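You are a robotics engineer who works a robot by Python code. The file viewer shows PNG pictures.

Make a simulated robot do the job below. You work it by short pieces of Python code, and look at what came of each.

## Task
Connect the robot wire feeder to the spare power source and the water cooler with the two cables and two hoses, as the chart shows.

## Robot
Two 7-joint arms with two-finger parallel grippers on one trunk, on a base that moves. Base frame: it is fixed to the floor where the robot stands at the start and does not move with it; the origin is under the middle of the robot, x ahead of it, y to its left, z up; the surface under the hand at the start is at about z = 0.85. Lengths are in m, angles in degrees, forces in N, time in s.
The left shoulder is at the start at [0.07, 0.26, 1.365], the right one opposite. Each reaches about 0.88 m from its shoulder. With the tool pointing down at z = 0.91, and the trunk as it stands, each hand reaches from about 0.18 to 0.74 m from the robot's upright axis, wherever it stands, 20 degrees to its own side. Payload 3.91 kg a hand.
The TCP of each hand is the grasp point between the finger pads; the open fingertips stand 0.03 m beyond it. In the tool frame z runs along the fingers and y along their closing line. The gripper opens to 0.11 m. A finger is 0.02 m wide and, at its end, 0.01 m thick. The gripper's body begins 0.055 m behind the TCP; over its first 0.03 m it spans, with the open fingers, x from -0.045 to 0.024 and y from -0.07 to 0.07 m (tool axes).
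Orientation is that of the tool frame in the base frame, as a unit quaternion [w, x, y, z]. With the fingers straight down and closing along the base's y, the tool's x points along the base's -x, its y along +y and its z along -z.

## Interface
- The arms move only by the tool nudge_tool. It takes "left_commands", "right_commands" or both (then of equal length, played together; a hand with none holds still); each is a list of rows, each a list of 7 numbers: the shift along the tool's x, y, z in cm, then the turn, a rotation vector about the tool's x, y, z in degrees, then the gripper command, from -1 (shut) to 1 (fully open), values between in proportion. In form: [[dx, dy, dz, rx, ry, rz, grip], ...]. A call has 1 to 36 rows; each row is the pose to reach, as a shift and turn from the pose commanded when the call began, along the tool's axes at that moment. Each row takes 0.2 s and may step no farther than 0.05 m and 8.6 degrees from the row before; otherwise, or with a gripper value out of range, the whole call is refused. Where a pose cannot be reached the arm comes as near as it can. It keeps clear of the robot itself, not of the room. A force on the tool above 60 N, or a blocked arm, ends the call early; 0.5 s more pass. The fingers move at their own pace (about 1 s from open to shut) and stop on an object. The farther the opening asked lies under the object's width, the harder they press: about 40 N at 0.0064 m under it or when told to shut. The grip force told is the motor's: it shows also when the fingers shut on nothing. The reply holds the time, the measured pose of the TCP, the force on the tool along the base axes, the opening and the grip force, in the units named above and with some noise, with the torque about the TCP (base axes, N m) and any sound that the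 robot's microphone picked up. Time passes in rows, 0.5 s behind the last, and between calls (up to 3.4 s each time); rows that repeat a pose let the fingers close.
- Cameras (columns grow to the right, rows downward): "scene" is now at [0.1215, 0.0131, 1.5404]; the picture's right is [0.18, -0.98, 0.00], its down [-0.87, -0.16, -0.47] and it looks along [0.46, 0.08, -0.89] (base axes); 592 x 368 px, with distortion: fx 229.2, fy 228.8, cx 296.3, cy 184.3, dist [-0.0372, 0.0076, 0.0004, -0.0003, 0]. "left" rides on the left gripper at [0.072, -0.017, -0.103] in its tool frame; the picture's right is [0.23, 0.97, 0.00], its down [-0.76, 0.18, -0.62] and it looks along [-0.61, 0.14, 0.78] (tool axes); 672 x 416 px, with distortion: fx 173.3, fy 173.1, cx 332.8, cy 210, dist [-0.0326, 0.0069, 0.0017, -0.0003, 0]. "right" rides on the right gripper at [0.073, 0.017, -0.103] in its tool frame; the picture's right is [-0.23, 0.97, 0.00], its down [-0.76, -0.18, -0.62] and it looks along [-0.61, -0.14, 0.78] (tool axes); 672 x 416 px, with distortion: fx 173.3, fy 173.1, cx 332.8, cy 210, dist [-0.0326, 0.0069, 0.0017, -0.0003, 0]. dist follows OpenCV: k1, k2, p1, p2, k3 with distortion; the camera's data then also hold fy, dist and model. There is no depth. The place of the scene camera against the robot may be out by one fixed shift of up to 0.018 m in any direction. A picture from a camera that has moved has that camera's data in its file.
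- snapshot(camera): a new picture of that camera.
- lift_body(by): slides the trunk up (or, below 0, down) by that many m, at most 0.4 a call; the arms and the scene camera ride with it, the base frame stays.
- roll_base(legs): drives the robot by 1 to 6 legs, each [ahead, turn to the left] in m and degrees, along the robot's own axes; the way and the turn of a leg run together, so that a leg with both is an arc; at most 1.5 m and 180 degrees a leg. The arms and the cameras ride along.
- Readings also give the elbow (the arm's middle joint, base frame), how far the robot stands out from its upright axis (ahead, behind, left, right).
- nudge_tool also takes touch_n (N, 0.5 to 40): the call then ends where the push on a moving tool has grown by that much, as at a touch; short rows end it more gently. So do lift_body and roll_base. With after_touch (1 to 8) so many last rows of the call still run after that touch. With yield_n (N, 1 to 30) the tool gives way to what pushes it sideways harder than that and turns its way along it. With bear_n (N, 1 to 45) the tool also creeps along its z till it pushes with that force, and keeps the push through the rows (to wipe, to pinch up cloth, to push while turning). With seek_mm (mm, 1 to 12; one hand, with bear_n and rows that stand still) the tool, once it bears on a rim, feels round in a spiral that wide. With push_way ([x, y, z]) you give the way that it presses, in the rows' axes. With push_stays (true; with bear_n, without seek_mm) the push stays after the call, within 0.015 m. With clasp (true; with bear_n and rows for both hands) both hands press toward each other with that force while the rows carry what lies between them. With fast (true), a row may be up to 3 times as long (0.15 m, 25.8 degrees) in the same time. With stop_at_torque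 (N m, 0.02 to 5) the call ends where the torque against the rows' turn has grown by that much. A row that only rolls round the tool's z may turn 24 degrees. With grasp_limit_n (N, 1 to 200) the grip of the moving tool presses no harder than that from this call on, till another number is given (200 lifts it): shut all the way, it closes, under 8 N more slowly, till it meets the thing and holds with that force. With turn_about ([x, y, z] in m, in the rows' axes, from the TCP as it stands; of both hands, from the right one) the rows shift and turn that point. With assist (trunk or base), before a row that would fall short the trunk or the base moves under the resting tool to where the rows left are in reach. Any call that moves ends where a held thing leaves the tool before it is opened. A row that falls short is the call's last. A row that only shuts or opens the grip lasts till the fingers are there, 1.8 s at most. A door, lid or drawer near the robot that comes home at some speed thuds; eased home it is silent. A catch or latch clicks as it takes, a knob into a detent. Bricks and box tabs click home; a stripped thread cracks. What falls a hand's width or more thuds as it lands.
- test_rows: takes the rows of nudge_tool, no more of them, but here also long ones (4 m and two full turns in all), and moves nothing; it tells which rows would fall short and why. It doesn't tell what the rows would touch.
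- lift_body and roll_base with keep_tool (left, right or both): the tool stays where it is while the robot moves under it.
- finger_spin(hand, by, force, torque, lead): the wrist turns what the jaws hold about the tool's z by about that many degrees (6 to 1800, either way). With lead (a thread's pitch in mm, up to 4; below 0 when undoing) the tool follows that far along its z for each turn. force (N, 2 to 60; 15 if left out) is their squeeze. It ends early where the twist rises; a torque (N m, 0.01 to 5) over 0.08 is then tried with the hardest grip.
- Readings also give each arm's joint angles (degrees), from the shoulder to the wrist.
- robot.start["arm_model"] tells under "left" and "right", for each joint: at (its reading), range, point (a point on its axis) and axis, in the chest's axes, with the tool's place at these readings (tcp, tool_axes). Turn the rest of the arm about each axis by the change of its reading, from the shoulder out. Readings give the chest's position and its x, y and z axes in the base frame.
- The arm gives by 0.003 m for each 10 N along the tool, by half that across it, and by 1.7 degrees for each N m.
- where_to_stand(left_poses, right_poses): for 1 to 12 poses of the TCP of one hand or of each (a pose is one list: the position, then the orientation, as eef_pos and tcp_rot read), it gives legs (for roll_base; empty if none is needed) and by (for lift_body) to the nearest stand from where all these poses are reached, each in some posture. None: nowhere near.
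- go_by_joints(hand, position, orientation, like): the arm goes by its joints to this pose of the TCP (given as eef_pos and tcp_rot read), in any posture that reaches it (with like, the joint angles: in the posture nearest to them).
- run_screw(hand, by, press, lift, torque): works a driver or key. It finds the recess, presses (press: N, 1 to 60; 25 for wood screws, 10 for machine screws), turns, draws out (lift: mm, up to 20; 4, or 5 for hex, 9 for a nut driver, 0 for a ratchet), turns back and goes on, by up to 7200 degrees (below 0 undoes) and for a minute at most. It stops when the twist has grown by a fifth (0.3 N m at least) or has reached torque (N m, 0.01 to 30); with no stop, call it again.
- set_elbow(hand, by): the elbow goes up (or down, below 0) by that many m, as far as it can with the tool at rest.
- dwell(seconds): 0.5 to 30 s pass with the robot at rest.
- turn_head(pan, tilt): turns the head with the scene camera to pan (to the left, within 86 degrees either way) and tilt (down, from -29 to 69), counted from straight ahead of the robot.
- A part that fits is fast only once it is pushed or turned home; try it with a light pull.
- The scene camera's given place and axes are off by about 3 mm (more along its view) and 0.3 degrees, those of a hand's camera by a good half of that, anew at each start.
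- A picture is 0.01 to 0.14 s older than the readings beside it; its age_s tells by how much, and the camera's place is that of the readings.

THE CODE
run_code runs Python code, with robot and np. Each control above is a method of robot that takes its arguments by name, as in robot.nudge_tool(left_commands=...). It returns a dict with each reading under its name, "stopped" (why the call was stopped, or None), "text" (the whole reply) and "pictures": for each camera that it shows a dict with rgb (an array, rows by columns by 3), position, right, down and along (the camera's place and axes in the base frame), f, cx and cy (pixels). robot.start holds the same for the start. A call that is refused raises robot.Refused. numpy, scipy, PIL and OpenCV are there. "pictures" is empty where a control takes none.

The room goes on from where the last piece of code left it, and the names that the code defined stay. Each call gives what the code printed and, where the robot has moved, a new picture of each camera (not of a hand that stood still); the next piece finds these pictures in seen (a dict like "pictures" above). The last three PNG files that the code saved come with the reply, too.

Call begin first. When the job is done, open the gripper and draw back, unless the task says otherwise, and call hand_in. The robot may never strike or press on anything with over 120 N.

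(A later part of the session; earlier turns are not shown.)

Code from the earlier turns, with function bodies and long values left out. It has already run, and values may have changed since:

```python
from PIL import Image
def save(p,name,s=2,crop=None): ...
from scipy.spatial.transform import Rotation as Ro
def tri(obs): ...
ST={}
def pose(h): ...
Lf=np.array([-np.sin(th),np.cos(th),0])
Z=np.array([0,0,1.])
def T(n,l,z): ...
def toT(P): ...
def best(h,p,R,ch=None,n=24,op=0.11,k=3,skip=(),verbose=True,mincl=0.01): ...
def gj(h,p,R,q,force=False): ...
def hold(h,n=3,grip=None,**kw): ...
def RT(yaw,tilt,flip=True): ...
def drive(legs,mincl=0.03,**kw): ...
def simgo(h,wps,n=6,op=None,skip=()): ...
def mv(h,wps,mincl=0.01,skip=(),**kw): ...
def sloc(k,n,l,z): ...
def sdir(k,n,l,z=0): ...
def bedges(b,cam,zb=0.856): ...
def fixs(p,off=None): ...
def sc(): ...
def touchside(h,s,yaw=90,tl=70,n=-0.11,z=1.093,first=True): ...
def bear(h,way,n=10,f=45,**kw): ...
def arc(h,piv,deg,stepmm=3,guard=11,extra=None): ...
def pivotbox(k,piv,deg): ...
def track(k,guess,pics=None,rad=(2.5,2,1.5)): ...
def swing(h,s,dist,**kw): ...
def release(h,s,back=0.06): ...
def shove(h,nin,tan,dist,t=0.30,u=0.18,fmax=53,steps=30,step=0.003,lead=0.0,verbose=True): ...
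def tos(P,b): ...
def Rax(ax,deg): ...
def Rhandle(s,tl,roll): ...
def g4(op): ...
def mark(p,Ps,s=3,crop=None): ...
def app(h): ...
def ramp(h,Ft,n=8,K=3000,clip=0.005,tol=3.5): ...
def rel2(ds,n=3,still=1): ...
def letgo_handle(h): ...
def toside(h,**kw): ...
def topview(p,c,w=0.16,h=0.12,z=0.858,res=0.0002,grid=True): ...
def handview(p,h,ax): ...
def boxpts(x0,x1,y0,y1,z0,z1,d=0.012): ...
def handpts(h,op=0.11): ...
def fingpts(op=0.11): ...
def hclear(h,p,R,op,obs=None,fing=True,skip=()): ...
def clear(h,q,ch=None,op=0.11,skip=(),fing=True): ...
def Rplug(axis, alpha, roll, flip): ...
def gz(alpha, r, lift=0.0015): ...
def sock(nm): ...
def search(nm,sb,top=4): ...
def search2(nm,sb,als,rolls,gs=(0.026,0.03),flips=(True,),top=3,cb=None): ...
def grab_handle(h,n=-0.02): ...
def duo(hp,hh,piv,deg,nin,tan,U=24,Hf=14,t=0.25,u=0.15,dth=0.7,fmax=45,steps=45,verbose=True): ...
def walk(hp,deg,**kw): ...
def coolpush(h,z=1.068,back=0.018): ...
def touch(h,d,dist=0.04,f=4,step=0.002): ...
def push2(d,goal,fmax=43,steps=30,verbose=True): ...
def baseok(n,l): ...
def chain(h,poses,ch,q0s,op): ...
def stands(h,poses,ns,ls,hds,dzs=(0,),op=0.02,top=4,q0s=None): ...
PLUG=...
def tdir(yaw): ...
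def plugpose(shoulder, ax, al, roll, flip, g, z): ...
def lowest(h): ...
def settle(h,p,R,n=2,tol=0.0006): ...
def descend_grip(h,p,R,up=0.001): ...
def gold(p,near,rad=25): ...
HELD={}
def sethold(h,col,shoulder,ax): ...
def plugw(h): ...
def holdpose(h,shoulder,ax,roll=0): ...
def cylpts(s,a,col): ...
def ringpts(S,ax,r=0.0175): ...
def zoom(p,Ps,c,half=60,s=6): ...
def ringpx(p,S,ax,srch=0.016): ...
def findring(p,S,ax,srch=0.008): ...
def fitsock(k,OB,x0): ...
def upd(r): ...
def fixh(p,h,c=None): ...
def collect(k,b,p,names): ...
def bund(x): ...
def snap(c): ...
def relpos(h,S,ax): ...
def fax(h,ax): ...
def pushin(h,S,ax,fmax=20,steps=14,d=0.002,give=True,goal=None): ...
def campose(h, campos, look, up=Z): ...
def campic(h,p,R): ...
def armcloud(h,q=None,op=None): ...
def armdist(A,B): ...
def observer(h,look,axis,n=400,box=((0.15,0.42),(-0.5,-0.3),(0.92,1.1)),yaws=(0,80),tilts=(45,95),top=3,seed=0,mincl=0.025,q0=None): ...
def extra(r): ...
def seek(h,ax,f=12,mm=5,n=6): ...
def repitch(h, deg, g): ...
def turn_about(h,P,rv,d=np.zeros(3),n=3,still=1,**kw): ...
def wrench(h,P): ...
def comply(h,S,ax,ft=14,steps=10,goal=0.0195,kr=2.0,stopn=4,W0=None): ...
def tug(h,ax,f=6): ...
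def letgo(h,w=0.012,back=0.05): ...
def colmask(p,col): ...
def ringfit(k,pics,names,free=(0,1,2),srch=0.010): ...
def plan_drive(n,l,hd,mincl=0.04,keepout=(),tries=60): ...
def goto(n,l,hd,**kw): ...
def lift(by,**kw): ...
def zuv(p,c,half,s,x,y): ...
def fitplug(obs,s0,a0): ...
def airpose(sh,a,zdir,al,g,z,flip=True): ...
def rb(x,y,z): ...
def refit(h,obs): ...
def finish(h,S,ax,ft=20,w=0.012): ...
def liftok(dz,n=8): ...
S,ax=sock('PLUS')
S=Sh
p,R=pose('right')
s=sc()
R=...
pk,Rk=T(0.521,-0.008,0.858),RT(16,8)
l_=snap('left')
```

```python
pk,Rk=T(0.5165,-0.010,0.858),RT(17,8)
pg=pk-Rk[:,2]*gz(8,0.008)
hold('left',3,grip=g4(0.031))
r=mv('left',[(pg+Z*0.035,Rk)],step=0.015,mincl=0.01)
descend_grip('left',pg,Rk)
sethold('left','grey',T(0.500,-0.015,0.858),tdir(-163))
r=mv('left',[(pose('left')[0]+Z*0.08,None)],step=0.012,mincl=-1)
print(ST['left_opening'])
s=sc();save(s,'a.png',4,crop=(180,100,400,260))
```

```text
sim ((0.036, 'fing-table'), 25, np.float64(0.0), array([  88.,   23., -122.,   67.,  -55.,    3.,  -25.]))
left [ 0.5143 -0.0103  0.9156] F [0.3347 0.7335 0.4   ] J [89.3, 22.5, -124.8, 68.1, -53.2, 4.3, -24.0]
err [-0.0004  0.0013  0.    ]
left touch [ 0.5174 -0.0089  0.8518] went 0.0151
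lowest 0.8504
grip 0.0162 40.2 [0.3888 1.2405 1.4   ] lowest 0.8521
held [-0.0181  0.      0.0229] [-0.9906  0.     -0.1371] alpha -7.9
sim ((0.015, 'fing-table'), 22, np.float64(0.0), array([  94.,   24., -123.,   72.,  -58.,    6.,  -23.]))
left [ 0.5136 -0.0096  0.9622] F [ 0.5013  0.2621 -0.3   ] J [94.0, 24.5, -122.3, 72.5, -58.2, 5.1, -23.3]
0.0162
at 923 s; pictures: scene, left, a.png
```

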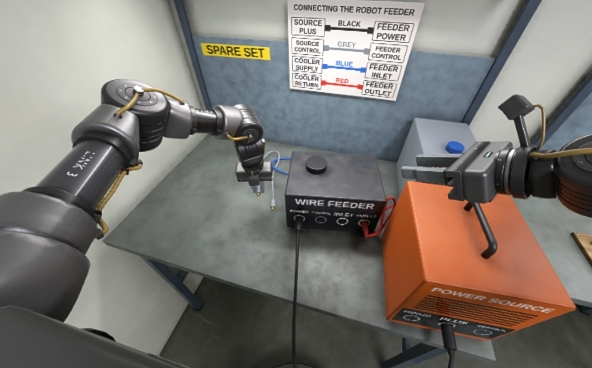

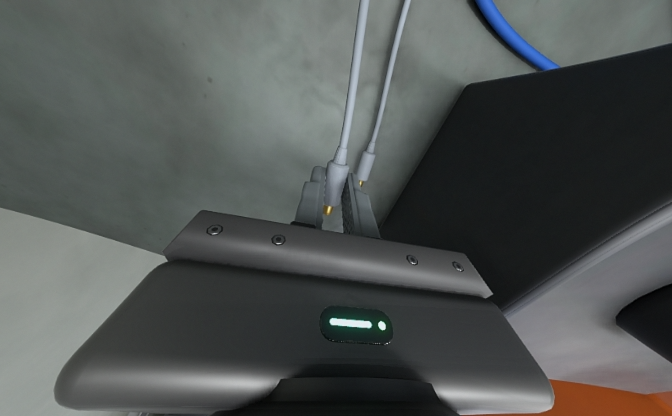

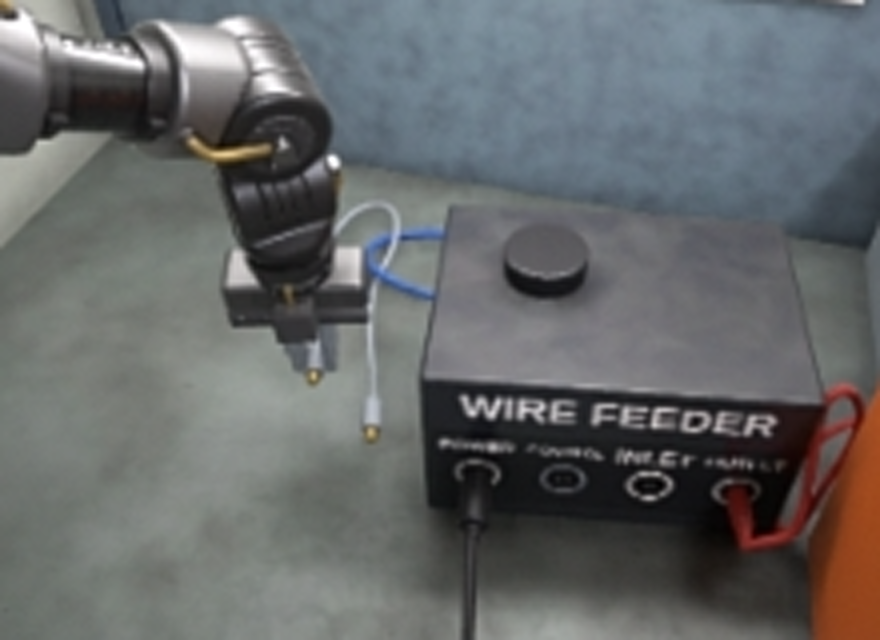

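```python
r=mv('left',[(T(0.58,0.05,1.15),RT(10,25)),(T(0.62,0.08,1.3),RT(5,45))],step=0.015,mincl=0.03)
s=sc();save(s,'a.png',4,crop=(160,60,400,260))
```

```text
sim ((0.059, 'hand-feeder'), 24, np.float64(0.0), array([ 124.,   36., -121.,   75.,  -53.,   -2.,  -45.]))
left [0.6194 0.0781 1.3007] F [ 0.1609 -0.1552 -0.9   ] J [124.2, 35.6, -122.0, 75.7, -52.9, -2.0, -44.3]
at 929 s; pictures: scene, left, a.png
```

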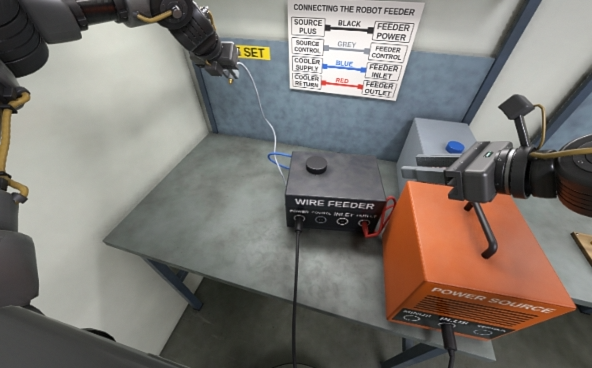

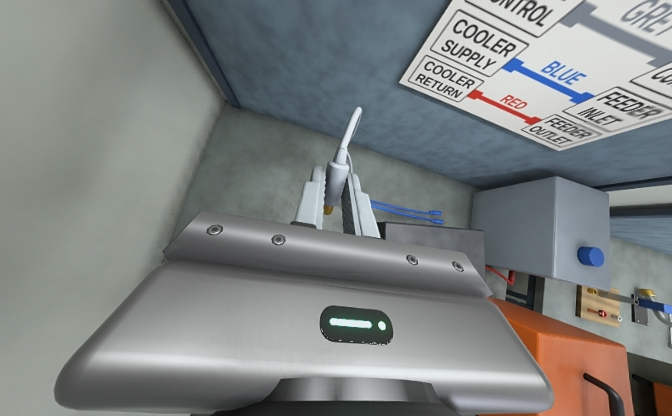

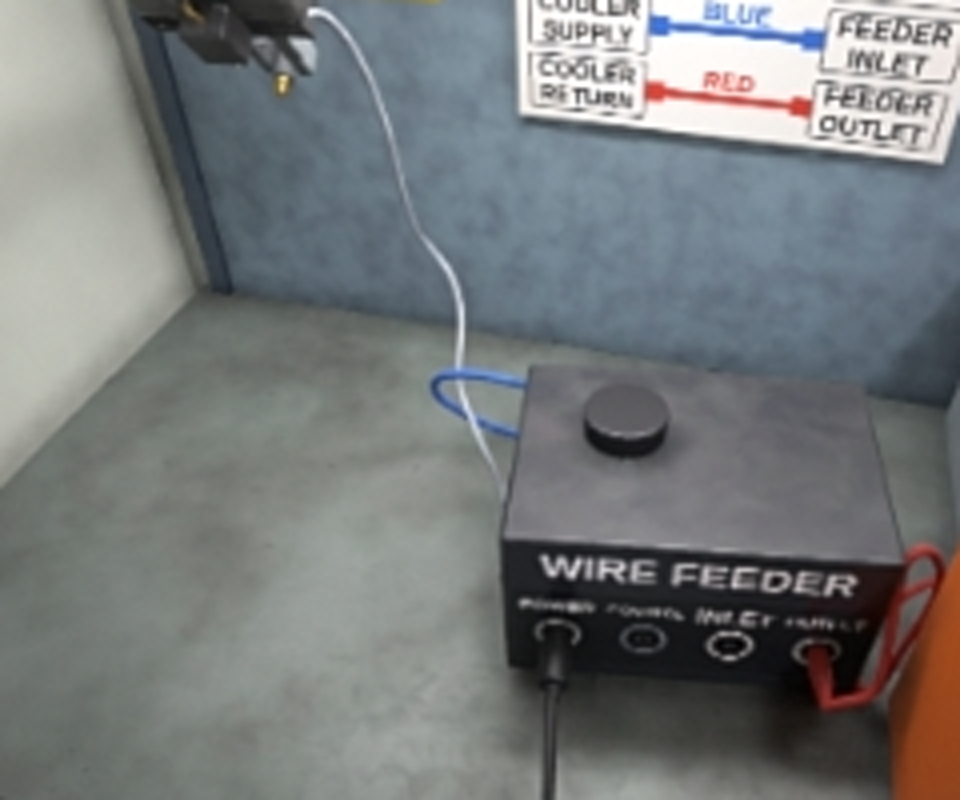

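```python
w=liftok(0.1);print(w)
r=mv('left',[(T(0.62,0.09,1.40),RT(5,55))],step=0.012,mincl=0.03)
s=sc();r_=snap('right');save(s,'a.png',4,crop=(160,20,400,220));save(r_,'b.png',5,crop=(280,20,480,180))
```

```text
(0.086, 'left', 'hand-lamp', np.float64(0.1))
sim ((0.111, 'hand-lamp'), 25, np.float64(0.0), array([ 131.,   37., -121.,   75.,  -52.,   -4.,  -47.]))
left [0.6209 0.0897 1.3995] F [-0.3105 -0.3219  0.9   ] J [130.7, 37.0, -119.3, 74.8, -53.2, -4.6, -47.2]
at 932 s; pictures: scene, left, a.png, b.png
```

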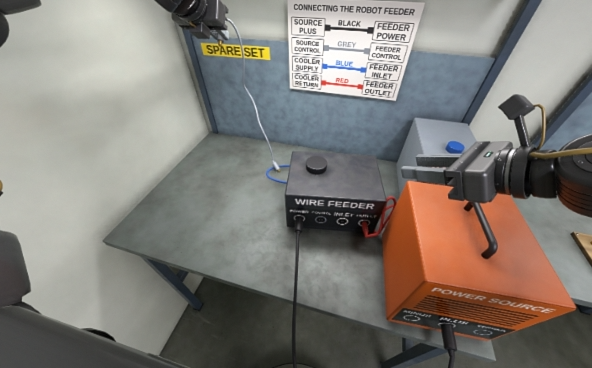

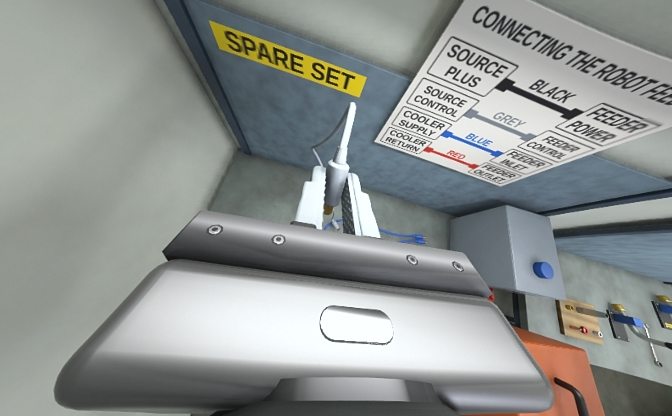

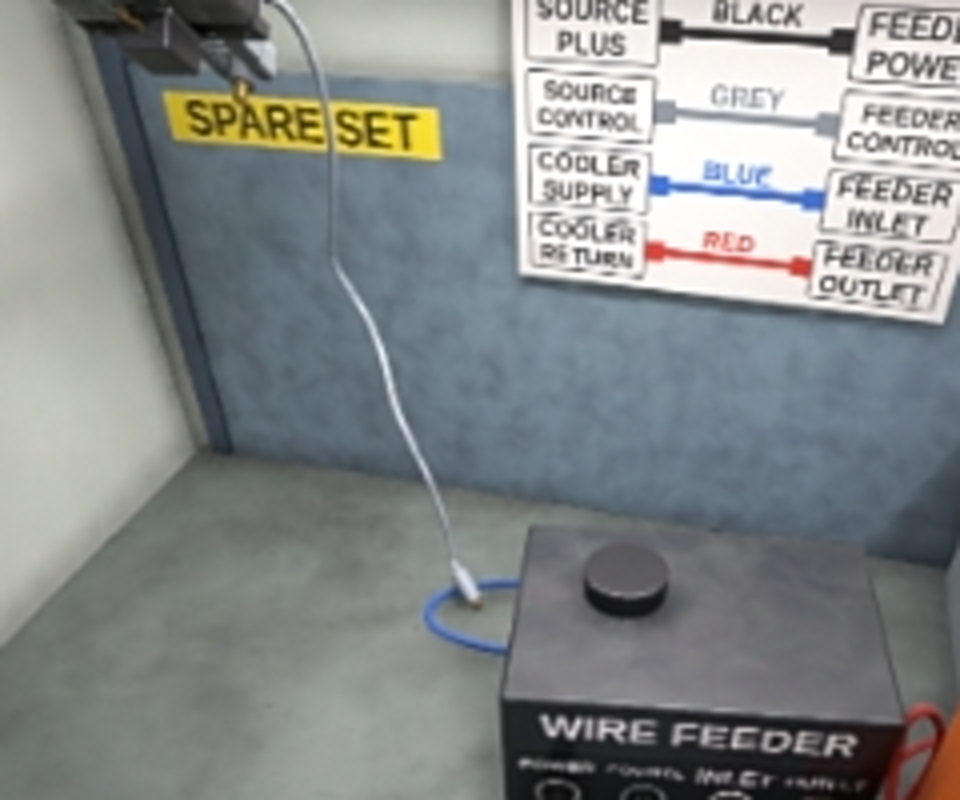

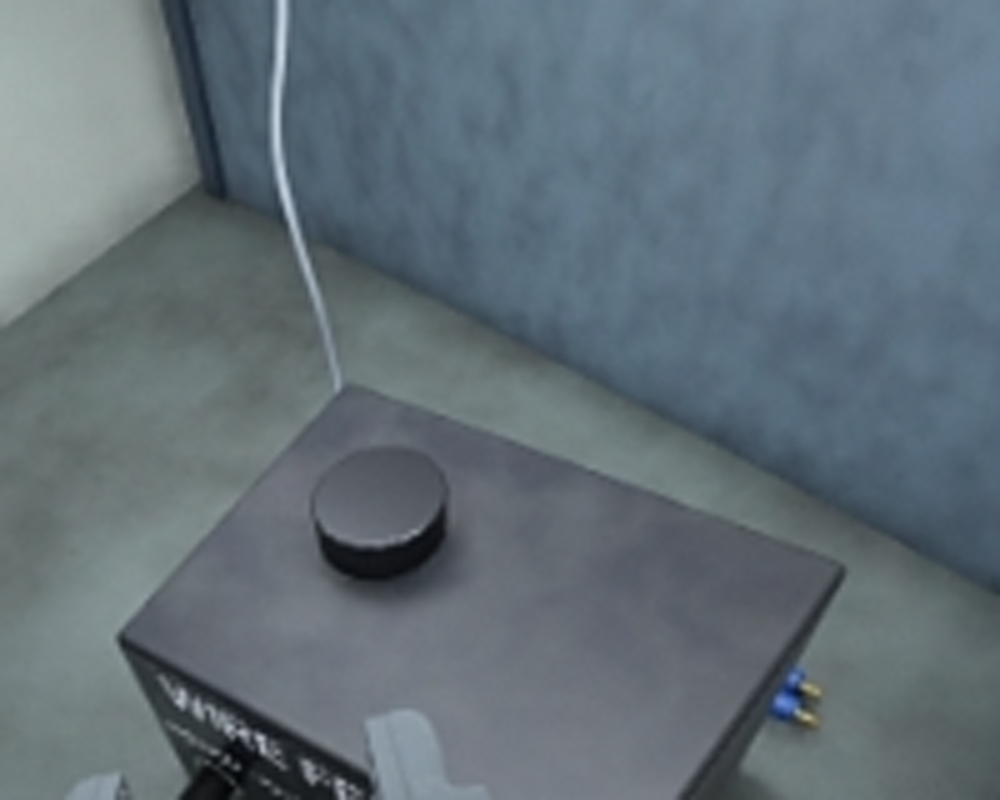

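```python
r=mv('left',[(T(0.59,0.08,1.47),RT(0,55)),(T(0.48,0.03,1.52),RT(-20,45))],step=0.012,mincl=0.03)
upd(robot.turn_head(pan=15,tilt=40))
s=sc();save(s,'a.png',3,crop=(130,0,430,260))
```

```text
sim ((0.11, 'hand-lamp'), 16, np.float64(0.0), array([ 149.,   39., -115.,   79.,  -68.,   26.,  -62.]))
left [0.4792 0.0287 1.5202] F [-0.3276  0.6266 -1.6   ] J [150.4, 38.8, -116.4, 79.4, -67.1, 27.1, -62.0]
at 939 s; pictures: scene, left, a.png
```

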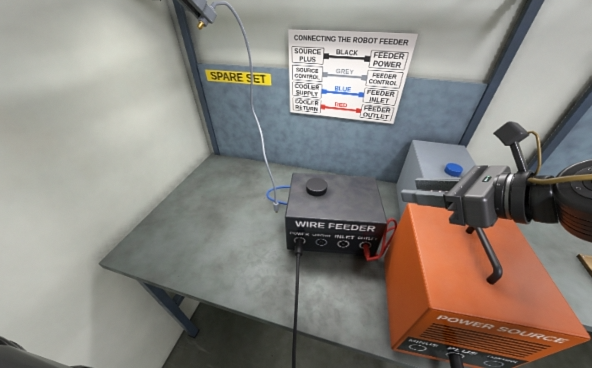

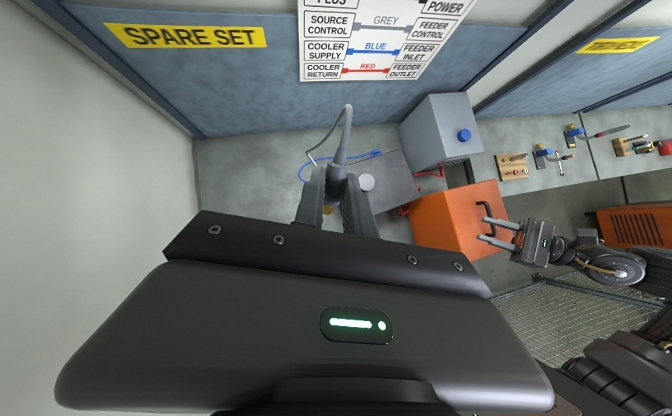

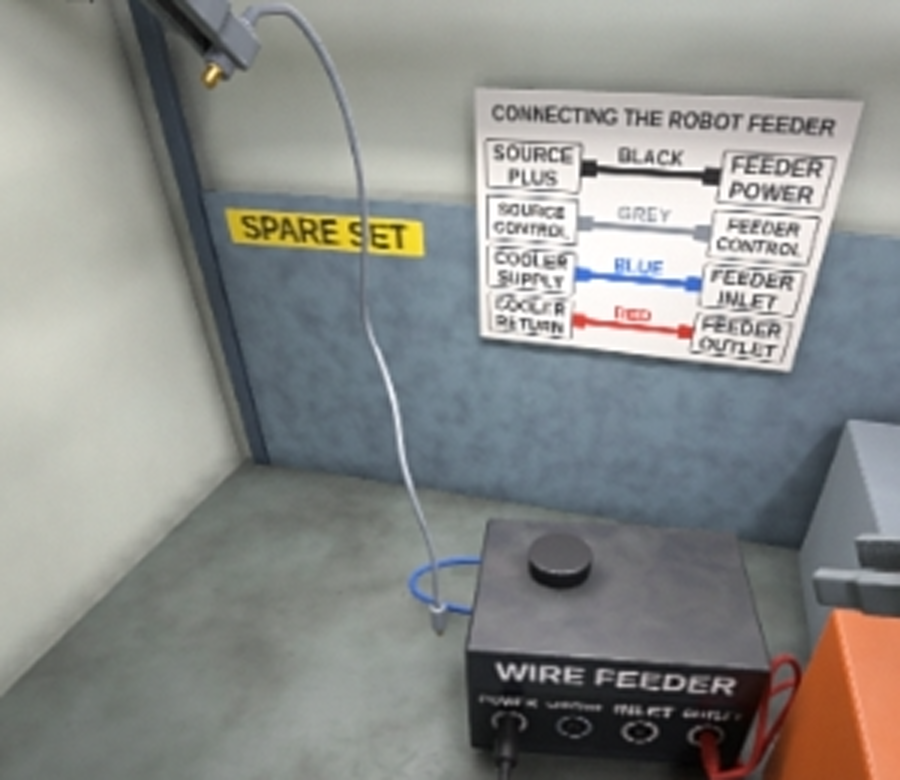

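```python
r=drive([[-0.3,0]])
r=mv('left',[(T(0.03,-0.12,1.5),RT(-60,45))],step=0.02,mincl=0.03)
upd(robot.turn_head(pan=0,tilt=50));upd(robot.dwell(seconds=2))
R=RT(55,52,False);p=T(0.06,-0.22,0.94)-R[:,2]*0.13
o=best('right',p,R,n=12,op=0.06,k=2)
s=sc();r_=snap('right');save(s,'a.png',2)
```

```text
sim ((0.137, 'right', 'hand-handle', array([-0.15, -0.31,  0.  ]), 1), array([-0.425, -0.313,  0.   ]), 0.9000000000000021)
base [-0.4222 -0.3052  0.    ] 0.6 None
sim ((0.194, 'arm-lwall'), 18, np.float64(0.0), array([ 150.,   46., -101.,  107.,  -55.,   41.,  -61.]))
left [ 0.0295 -0.1216  1.501 ] F [ 0.376   0.1966 -0.8   ] J [149.6, 46.5, -99.6, 107.2, -55.9, 40.2, -60.6]
   14 [ 39.  22. -52. 130. -69. -53.  94.] [-0.11 -0.68  1.05] [(0.231, 'hand-source'), (0.238, 'arm-fence')]
   14 [ 41.  23. -56. 130. -65. -53.  94.] [-0.1  -0.69  1.06] [(0.231, 'hand-source'), (0.238, 'arm-fence')]
at 953 s; pictures: scene, right, left, a.png
```

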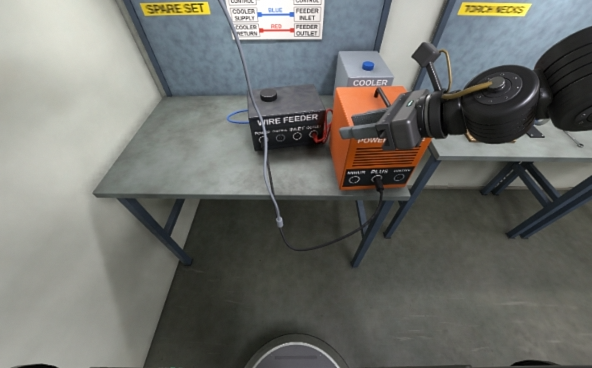

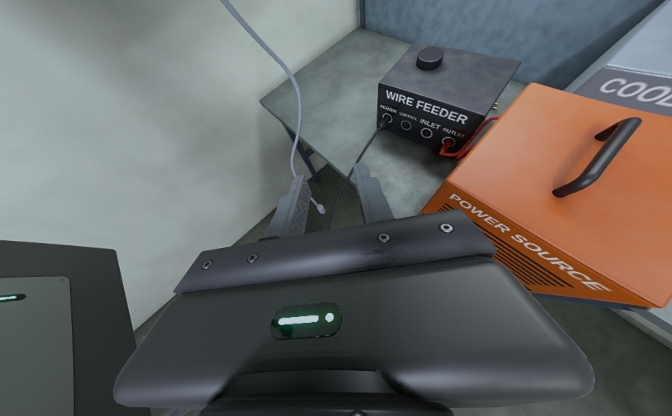

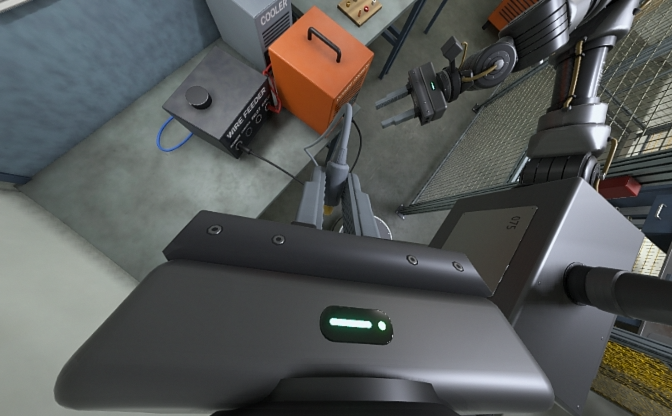

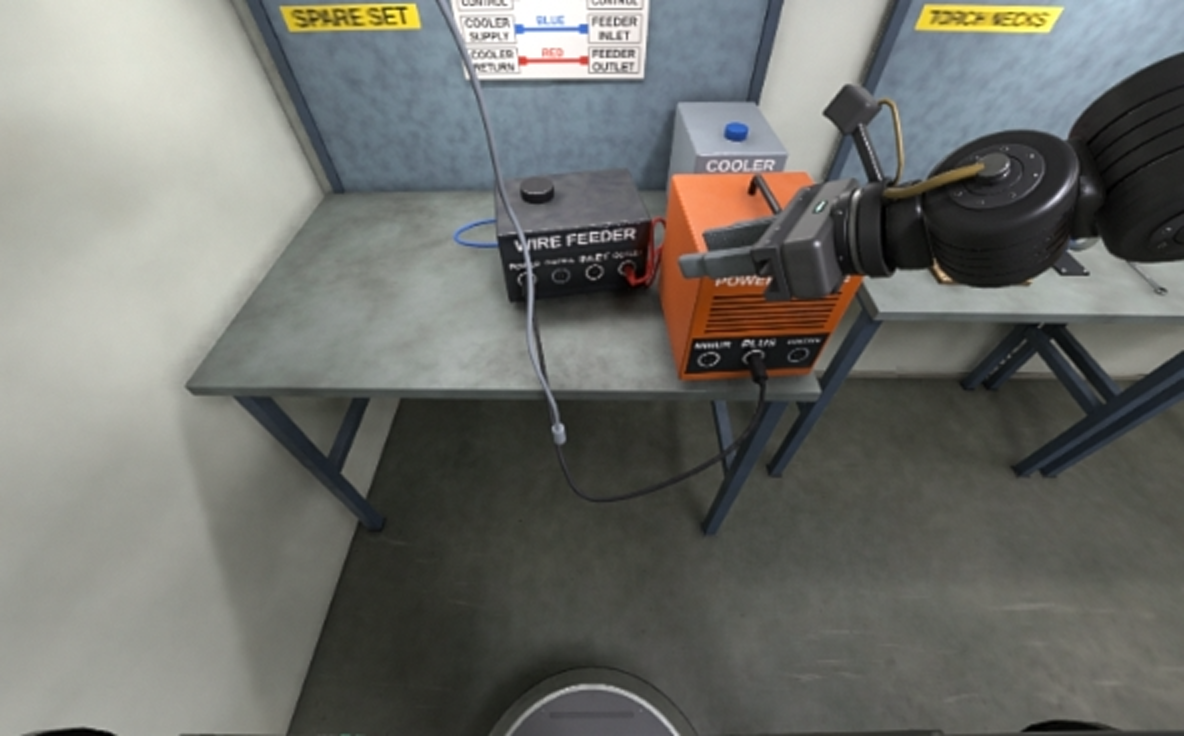

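```python
X,e=tri([(s,279,221),(r_,321,209)]);print(toT(X),e)
R=RT(65,52,False);p=X-R[:,2]*0.12
o=best('right',p,R,n=14,op=0.06,k=3)
q=sorted([x for x in o if x[0]>=o[0][0]-3],key=lambda x:abs(x[1][6]-55))[0][1]
r=gj('right',p,R,q);hold('right',3,grip=g4(0.05))
rA=snap('right')
R2=RT(95,52,False);r=mv('right',[(X-R2[:,2]*0.09,R2)],step=0.02,mincl=0.03)
rB=snap('right')
Image.fromarray(np.hstack([zoom(rA,None,X,35,10),zoom(rB,None,X,35,10)])).save('a.png')
```

```text
[ 0.0688 -0.2627  0.9128] [0.0008, 0.0008]
   23 [ 33.  30. -45. 121. -59. -33.  69.] [-0.15 -0.73  1.04] [(0.181, 'hand-source'), (0.209, 'arm-source')]
   23 [ 34.  31. -47. 121. -57. -33.  69.] [-0.14 -0.74  1.05] [(0.181, 'hand-source'), (0.209, 'arm-source')]
   23 [ 35.  31. -48. 121. -57. -33.  69.] [-0.14 -0.74  1.05] [(0.181, 'hand-source'), (0.209, 'arm-source')]
ik [ 33.  30. -45. 121. -59. -33.  69.] 0.0 path (0.139, 'hand-source', np.float64(0.58))
right p [0.1321, -0.3233, 0.9855] F [0.1, -0.1, 0.6] T [0.0, -0.03, 0.01] open 0.0404 0.0 J [33.2, 30.0, -45.2, 121.1, -59.5, -33.5, 69.1] elb [0.0814, -0.7477, 1.0447]
  stopped: None | ['stops so far: 5, the hardest at 80 N']
sim ((0.09, 'arm-source'), 15, np.float64(0.0), array([ 47.,  24., -50.,  91., -69.,  -2.,  41.]))
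right [ 0.0742 -0.3333  0.9697] F [ 0.8887 -0.1737 -0.4   ] J [46.8, 24.6, -50.3, 91.7, -68.9, -1.4, 40.7]
at 962 s; pictures: scene, right, a.png
```

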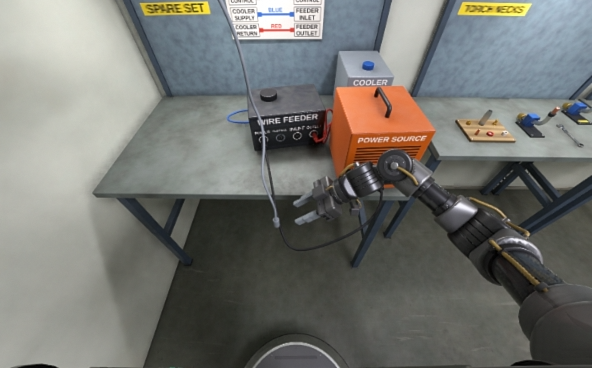

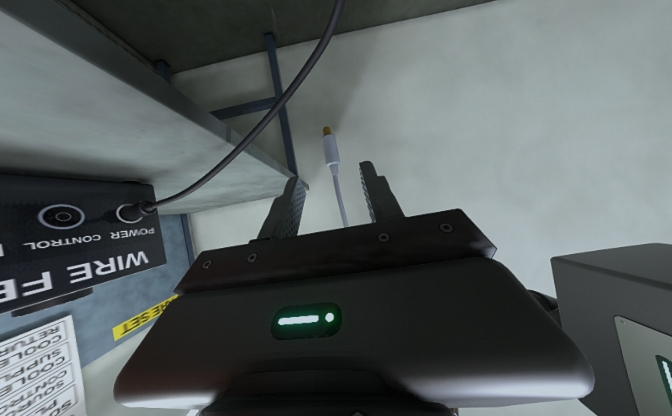

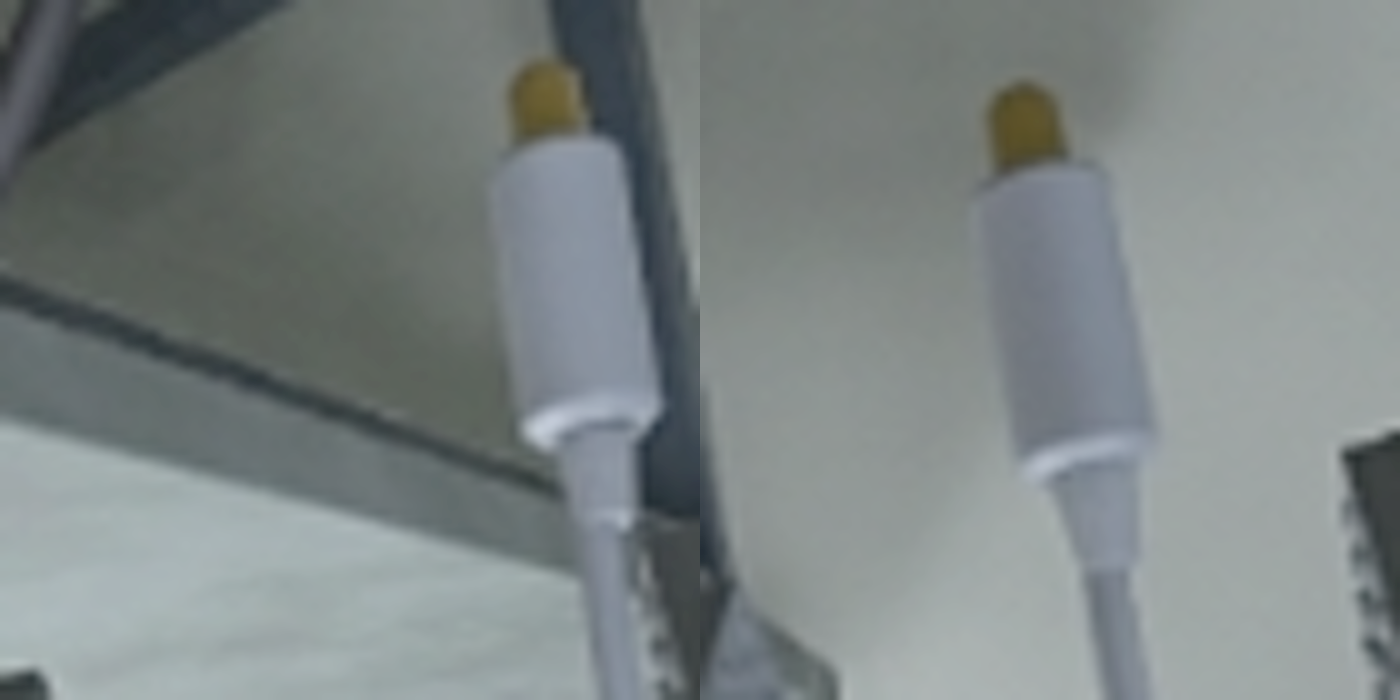

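```python
def watch(cam,uv,n=8):
    out=[]
    for i in range(n):
        p=snap(cam);im=p['rgb'].astype(int);u0,v0=map(int,uv);sub=im[max(0,v0-45):v0+45,u0-60:u0+60]
        m=(sub[...,0]-sub[...,2]>35)&(sub[...,1]-sub[...,2]>22)&(sub[...,0]-sub[...,1]<50)
        ys,xs=np.nonzero(m);out.append((round(xs.mean()+u0-60,1),round(ys.mean()+max(0,v0-45),1)) if len(xs) else None)
    return out
print(watch('right',(327,132)))
upd(robot.dwell(seconds=20))
print(watch('right',(327,132)))
```

```text
[(np.float64(324.6), np.float64(131.2)), (np.float64(324.5), np.float64(131.2)), (np.float64(324.6), np.float64(131.0)), (np.float64(324.5), np.float64(131.0)), (np.float64(324.6), np.float64(131.0)), (np.float64(324.6), np.float64(131.0)), (np.float64(324.5), np.float64(131.1)), (np.float64(324.6), np.float64(131.0))]
[(np.float64(328.3), np.float64(131.0)), (np.float64(328.0), np.float64(131.2)), (np.float64(328.2), np.float64(131.1)), (np.float64(328.4), np.float64(131.1)), (np.float64(328.3), np.float64(131.1)), (np.float64(328.3), np.float64(130.9)), (np.float64(328.2), np.float64(131.1)), (np.float64(328.3), np.float64(131.1))]
at 983 s; pictures: scene
```

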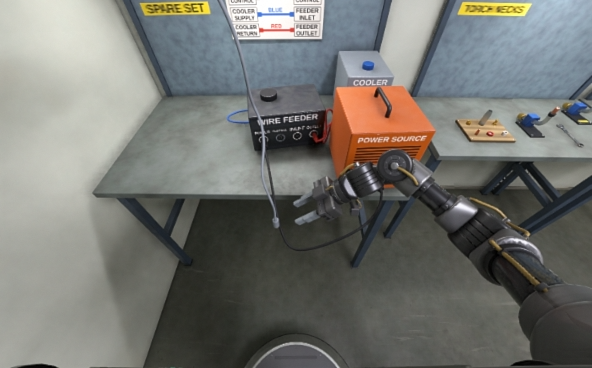

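```python
def swing(cam,uv,n=5):
    o=[]
    for i in range(n):
        upd(robot.dwell(seconds=0.5));g=gold(snap(cam),np.array(uv),50);o.append(None if g is None else (g[0].round(1).tolist(),int(g[1])))
    return o
print(swing('right',(327,132)))
rB=snap('right')
R1=RT(65,52,False);r=mv('right',[(X-R1[:,2]*0.085+Lf*0.01,R1)],step=0.02,mincl=0.03)
print(swing('right',(327,132),3));rA=snap('right')
Image.fromarray(np.hstack([zoom(rA,None,X,35,10),zoom(rB,None,X,35,10)])).save('a.png')
```

```text
[([328.0, 131.2], 48), ([328.0, 131.2], 48), ([327.9, 131.3], 49), ([327.9, 131.2], 47), ([327.9, 131.2], 47)]
sim ((0.11, 'arm-source'), 18, np.float64(0.0), array([ 32.,  25., -47., 115., -55., -36.,  63.]))
right [ 0.0404 -0.3152  0.9648] F [ 0.9841 -0.2036  0.4   ] J [32.5, 25.0, -47.5, 114.5, -55.4, -35.6, 62.4]
[([330.5, 128.8], 57), ([330.6, 128.8], 57), ([330.7, 128.8], 54)]
at 988 s; pictures: scene, right, a.png
```

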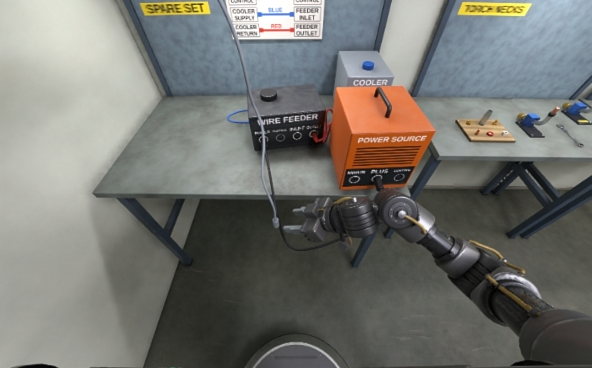

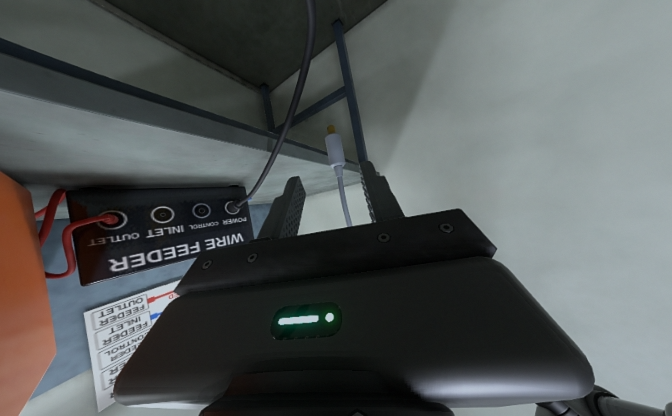

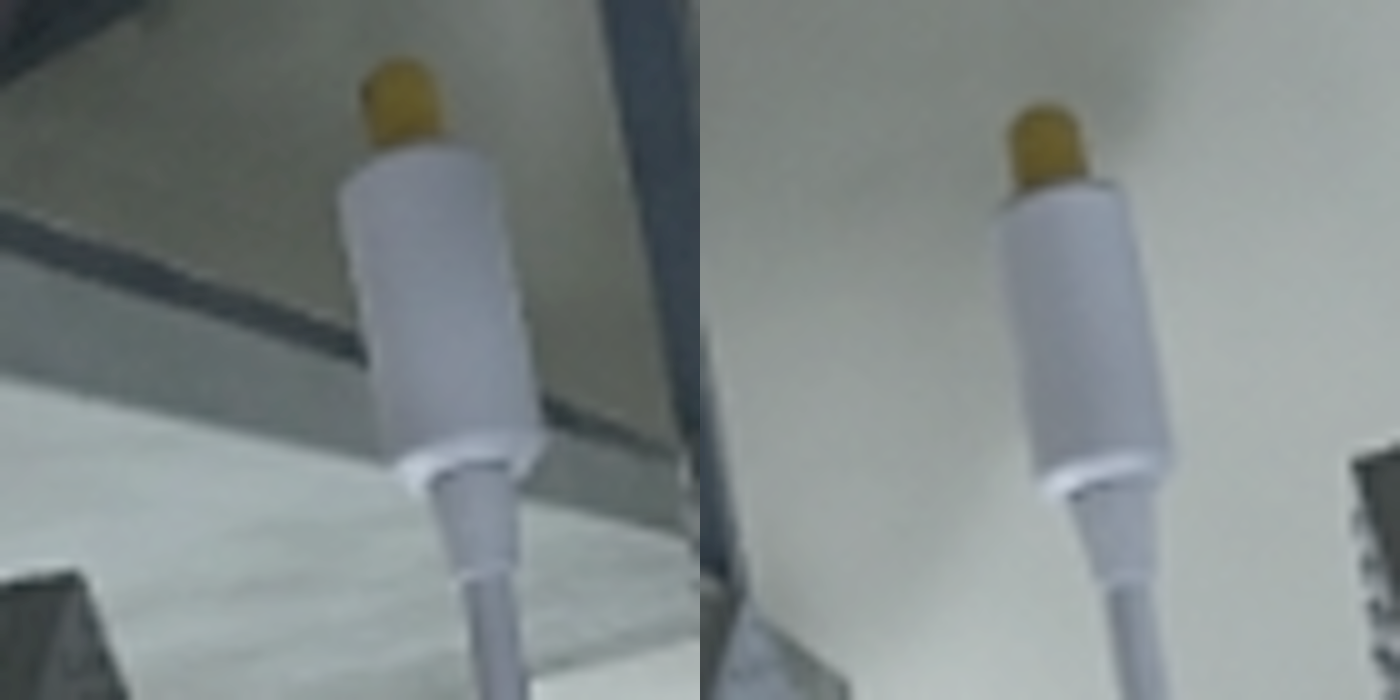

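```python
ts=[0.013,0,-0.035,-0.047]
obs=[(rA,t,zuv(rA,X,35,10,*q)) for t,q in zip(ts,[(398,75),(418,180),(466,455),(487,575)])]+[(rB,t,zuv(rB,X,35,10,*q)) for t,q in zip(ts,[(342,115),(362,215),(403,472),(428,582)])]
sh,a=fitplug(obs,X-Z*0.02,-Z);print(toT(sh),toT(a))
for i in range(4): print(toT(tri([(obs[i][0],*obs[i][2]),(obs[i+4][0],*obs[i+4][2])])[0]))
a=-Z
pg,Rg=airpose(sh,a,tdir(75),38,0.023,0.018)
r=mv('right',[(pg-Rg[:,2]*0.04,Rg),(pg,Rg)],step=0.012,grip=g4(0.04),mincl=0.03);settle('right',pg,Rg)
rC=snap('right');PP=cylpts(sh,a,'grey');s=sc()
Image.fromarray(np.hstack([zoom(rC,PP,sh-a*0.015,50,7),zoom(s,PP,sh,25,14)])).save('a.png')
```

```text
res [ 0.3 -0.2  0.  -0.2  0.1  1.3 -0.3 -0.6 -0.2 -0.1 -0.4 -0.3  0.6  0.8 -0.2 -0.8]
[ 0.0664 -0.2461  0.8892] [ 0.0026  0.0356 -0.9994]
[ 0.0662 -0.2468  0.8769]
[ 0.066  -0.247   0.8899]
[ 0.0668 -0.2461  0.9225]
[ 0.0663 -0.2474  0.937 ]
sim ((0.119, 'fing-table'), 27, np.float64(0.0), array([ 35.,  17., -51.,  97., -52., -26.,  47.]))
right [ 0.0623 -0.2572  0.9232] F [ 0.4415  0.0712 -0.3   ] J [35.0, 16.8, -51.3, 96.7, -52.0, -26.7, 46.9]
code76:20: RuntimeWarning: invalid value encountered in divide
  d=PLUG[col];u=np.cross(a,Z);u/=np.linalg.norm(u);v=np.cross(a,u);t=np.linspace(0,2*np.pi,20,endpoint=False)[:,None];c=np.cos(t)*u+np.sin(t)*v
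Traceback (most recent call last):
  File "code168", line 9, in <module>
    Image.fromarray(np.hstack([zoom(rC,PP,sh-a*0.015,50,7),zoom(s,PP,sh,25,14)])).save('a.png')
                               ~~~~^^^^^^^^^^^^^^^^^^^^^^^
  File "code76", line 29, in zoom
    for u,v in proj(p,Ps): cv2.circle(im,(int(round((u-x0+.5)*s)),int(round((v-y0+.5)*s))),1,(0,255,0),-1)
                                              ~~~~~^^^^^^^^^^^^^
ValueError: cannot convert float NaN to integer
at 991 s; pictures: scene, right
```

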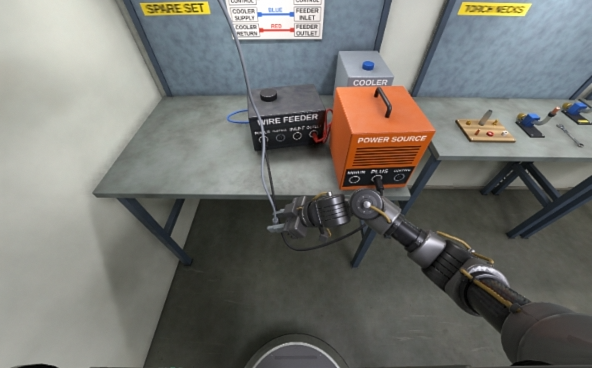

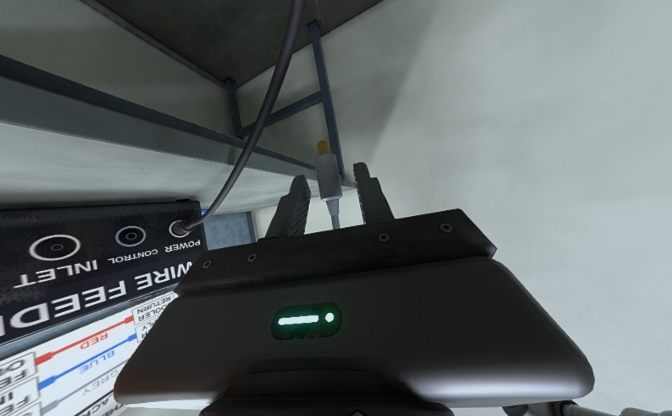

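```python
a=np.array([0.001,0,-1.]);a/=np.linalg.norm(a)
PLUG['grey'].update(pl=0.013,L=0.034)
hold('right',7,grip=-1);print(ST['right_opening'],ST['right_gripper_force'])
sethold('right','grey',sh,a)
rC=snap('right');sh2,a2=plugw('right');Image.fromarray(zoom(rC,cylpts(sh2,a2,'grey'),sh-a*0.015,50,7)).save('a.png')
Rt=Rplug(tdir(35),38,-30,True);R0=pose('right')[1];rv=Ro.from_matrix(R0.T@Rt).as_rotvec();print(np.degrees(rv))
wr=[(T(0.08,-0.42,1.15),R0@Ro.from_rotvec(rv*0.7).as_matrix())];wr2=[(T(0.10,-0.33,1.48),Rt)]
wl=[(T(0.05,-0.08,1.2),RT(-60,70))]
print(simgo('right',wr+wr2),simgo('left',wl))
```

```text
0.0164 40.4
held [0.0205 0.     0.0325] [0.7899 0.     0.6132] alpha 37.8
[  -3.6474    8.6928 -131.4009]
((0.111, 'hand-source'), 1, np.float64(0.0), array([117.,  20., -58.,  87., -83.,  17., -31.])) ((0.092, 'arm-lwall'), 11, np.float64(0.0), array([ 105.,   74., -115.,  132.,   -9.,    2.,  -95.]))
at 993 s; pictures: scene, right, a.png
```

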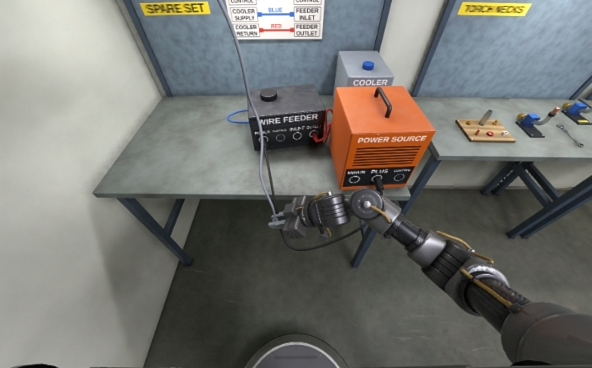

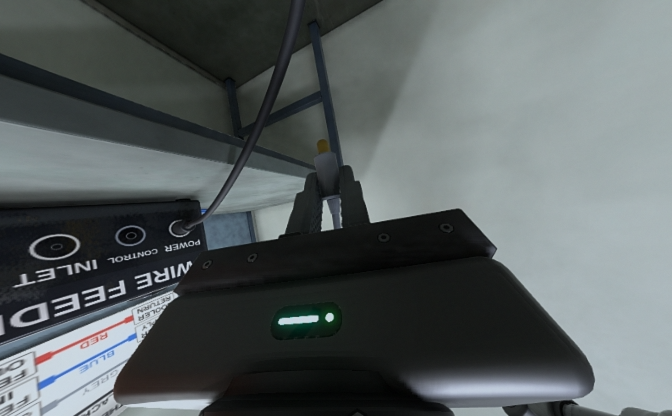

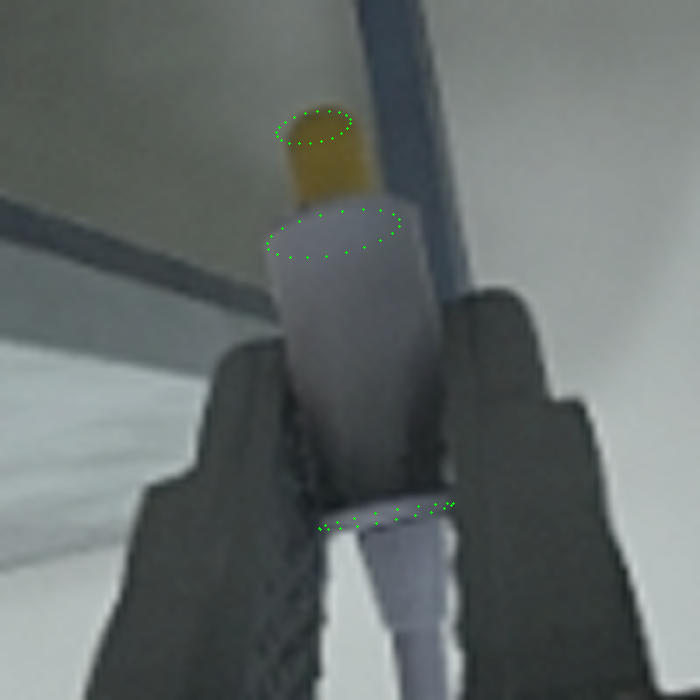

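```python
Rt=Rplug(tdir(25),38,-50,True);rv=Ro.from_matrix(R0.T@Rt).as_rotvec()
r=mv('right',[(T(0.06,-0.42,1.15),R0@Ro.from_rotvec(rv*0.8).as_matrix())],step=0.025,mincl=0.03)
r=upd(robot.set_elbow(hand='right',by=0.12));print(ST['right_joint angles'])
r=mv('left',[(T(0.06,-0.12,1.15),RT(-65,75))],step=0.025,mincl=0.03)
r=mv('right',[(T(0.10,-0.31,1.5),Rt)],step=0.025,mincl=0.03)
r=mv('left',[(T(0.04,-0.22,0.96),RT(-65,85))],step=0.02,mincl=0.03)
s=sc();save(s,'a.png',2)
```

```text
sim ((0.13, 'hand-source'), 16, np.float64(0.0), array([ 56.,  45., -43., 128., -63.,  -9.,  -6.]))
right [ 0.0598 -0.4218  1.1483] F [-0.3703 -0.5127 -0.4   ] J [55.9, 45.1, -42.9, 128.2, -62.9, -8.8, -6.4]
[83.6, 53.8, -87.2, 128.4, -32.8, -7.7, -5.0]
sim ((0.109, 'arm-lwall'), 11, np.float64(0.0), array([  90.,   66., -115.,  126.,    4.,    3., -106.]))
left [ 0.0572 -0.1211  1.1496] F [-0.131   0.2507 -0.7   ] J [88.6, 66.3, -112.8, 126.9, 2.8, 3.0, -105.9]
sim ((0.176, 'hand-source'), 16, np.float64(0.0), array([124.,  29., -77.,  97., -51.,  20.,  -0.]))
right [ 0.0987 -0.312   1.5014] F [ 0.3874 -0.4358  0.    ] J [123.6, 28.9, -76.0, 97.1, -52.0, 19.5, -0.3]
sim ((0.124, 'arm-lwall'), 18, np.float64(0.0), array([  56.,   43., -117.,  105.,   34.,    6., -127.]))
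left [ 0.0401 -0.2207  0.962 ] F [ 0.2863 -0.0897  0.9   ] J [55.6, 42.7, -115.7, 105.3, 33.5, 6.8, -127.1]
at 1009 s; pictures: scene, right, left, a.png
```

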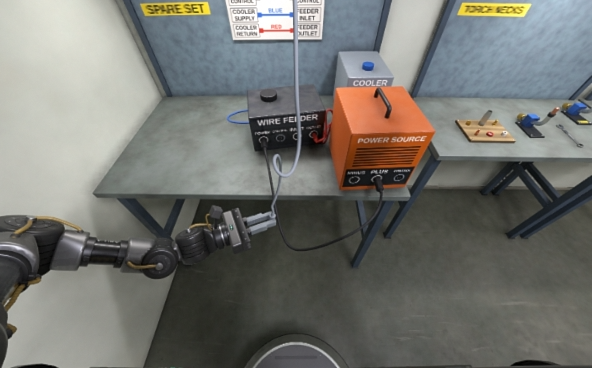

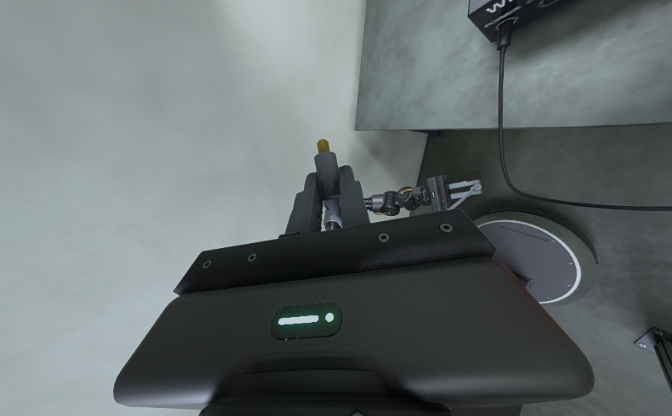

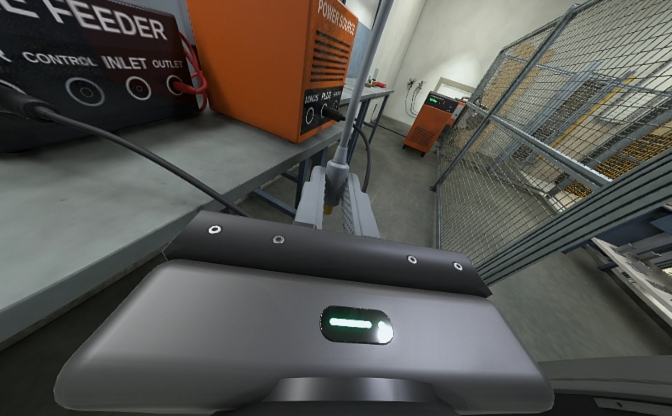

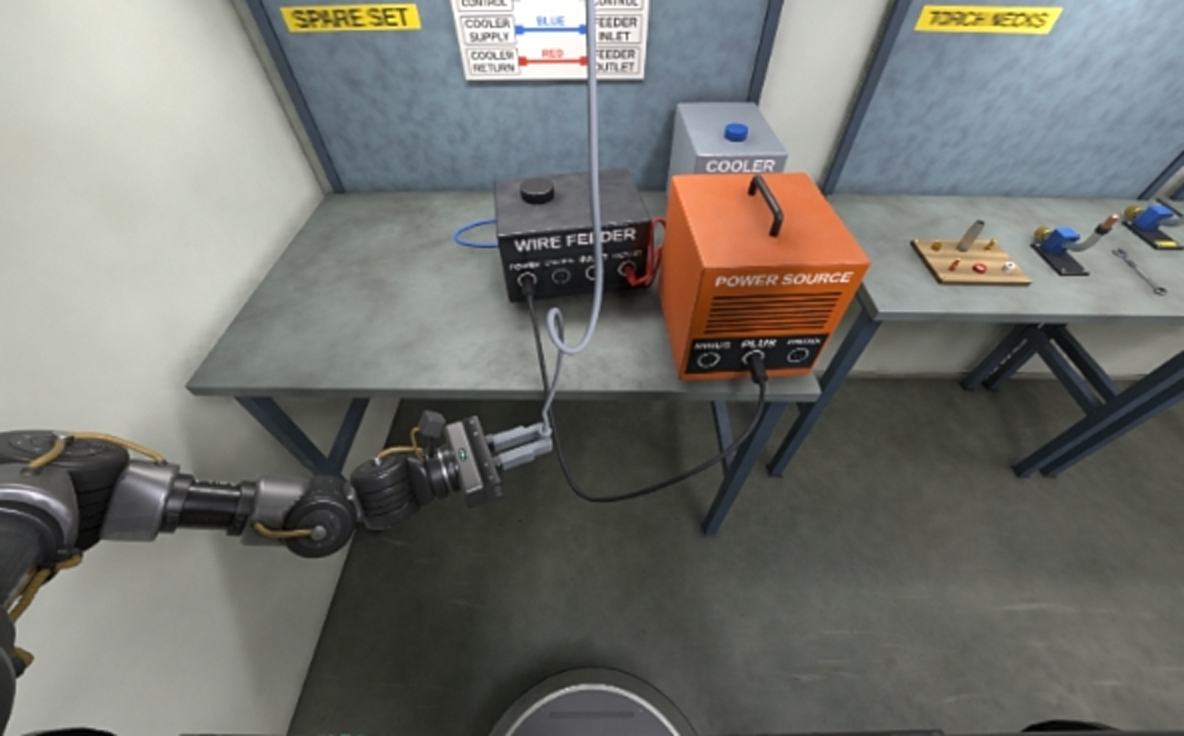

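```python
r=mv('left',[(T(0.02,-0.27,0.915),RT(-65,88))],step=0.012,mincl=0.03,touch_n=3)
hold('left',5,grip=g4(0.07));HELD.pop('left',None)
p,R=pose('left');r=mv('left',[(p-R[:,2]*0.13,R)],step=0.02,mincl=0.03)
upd(robot.dwell(seconds=3))
s=sc();l_=snap('left');save(s,'a.png',2)
```

```text
sim ((0.169, 'hand-table'), 31, np.float64(0.0), array([  47.,   34., -115.,   97.,   39.,    8., -130.]))
left [ 0.0207 -0.2687  0.9153] F [ 0.1908 -0.0598 -0.6   ] J [46.8, 34.1, -113.8, 96.8, 38.5, 8.6, -130.5]
sim ((0.155, 'fing-table'), 28, np.float64(0.0), array([  45.,   50., -119.,  105.,   42.,   19., -133.]))
left [-0.0357 -0.1521  0.918 ] F [-0.7933  0.1438  0.    ] J [44.8, 50.3, -118.6, 104.5, 42.1, 19.4, -133.8]
at 1020 s; pictures: scene, left, a.png
```

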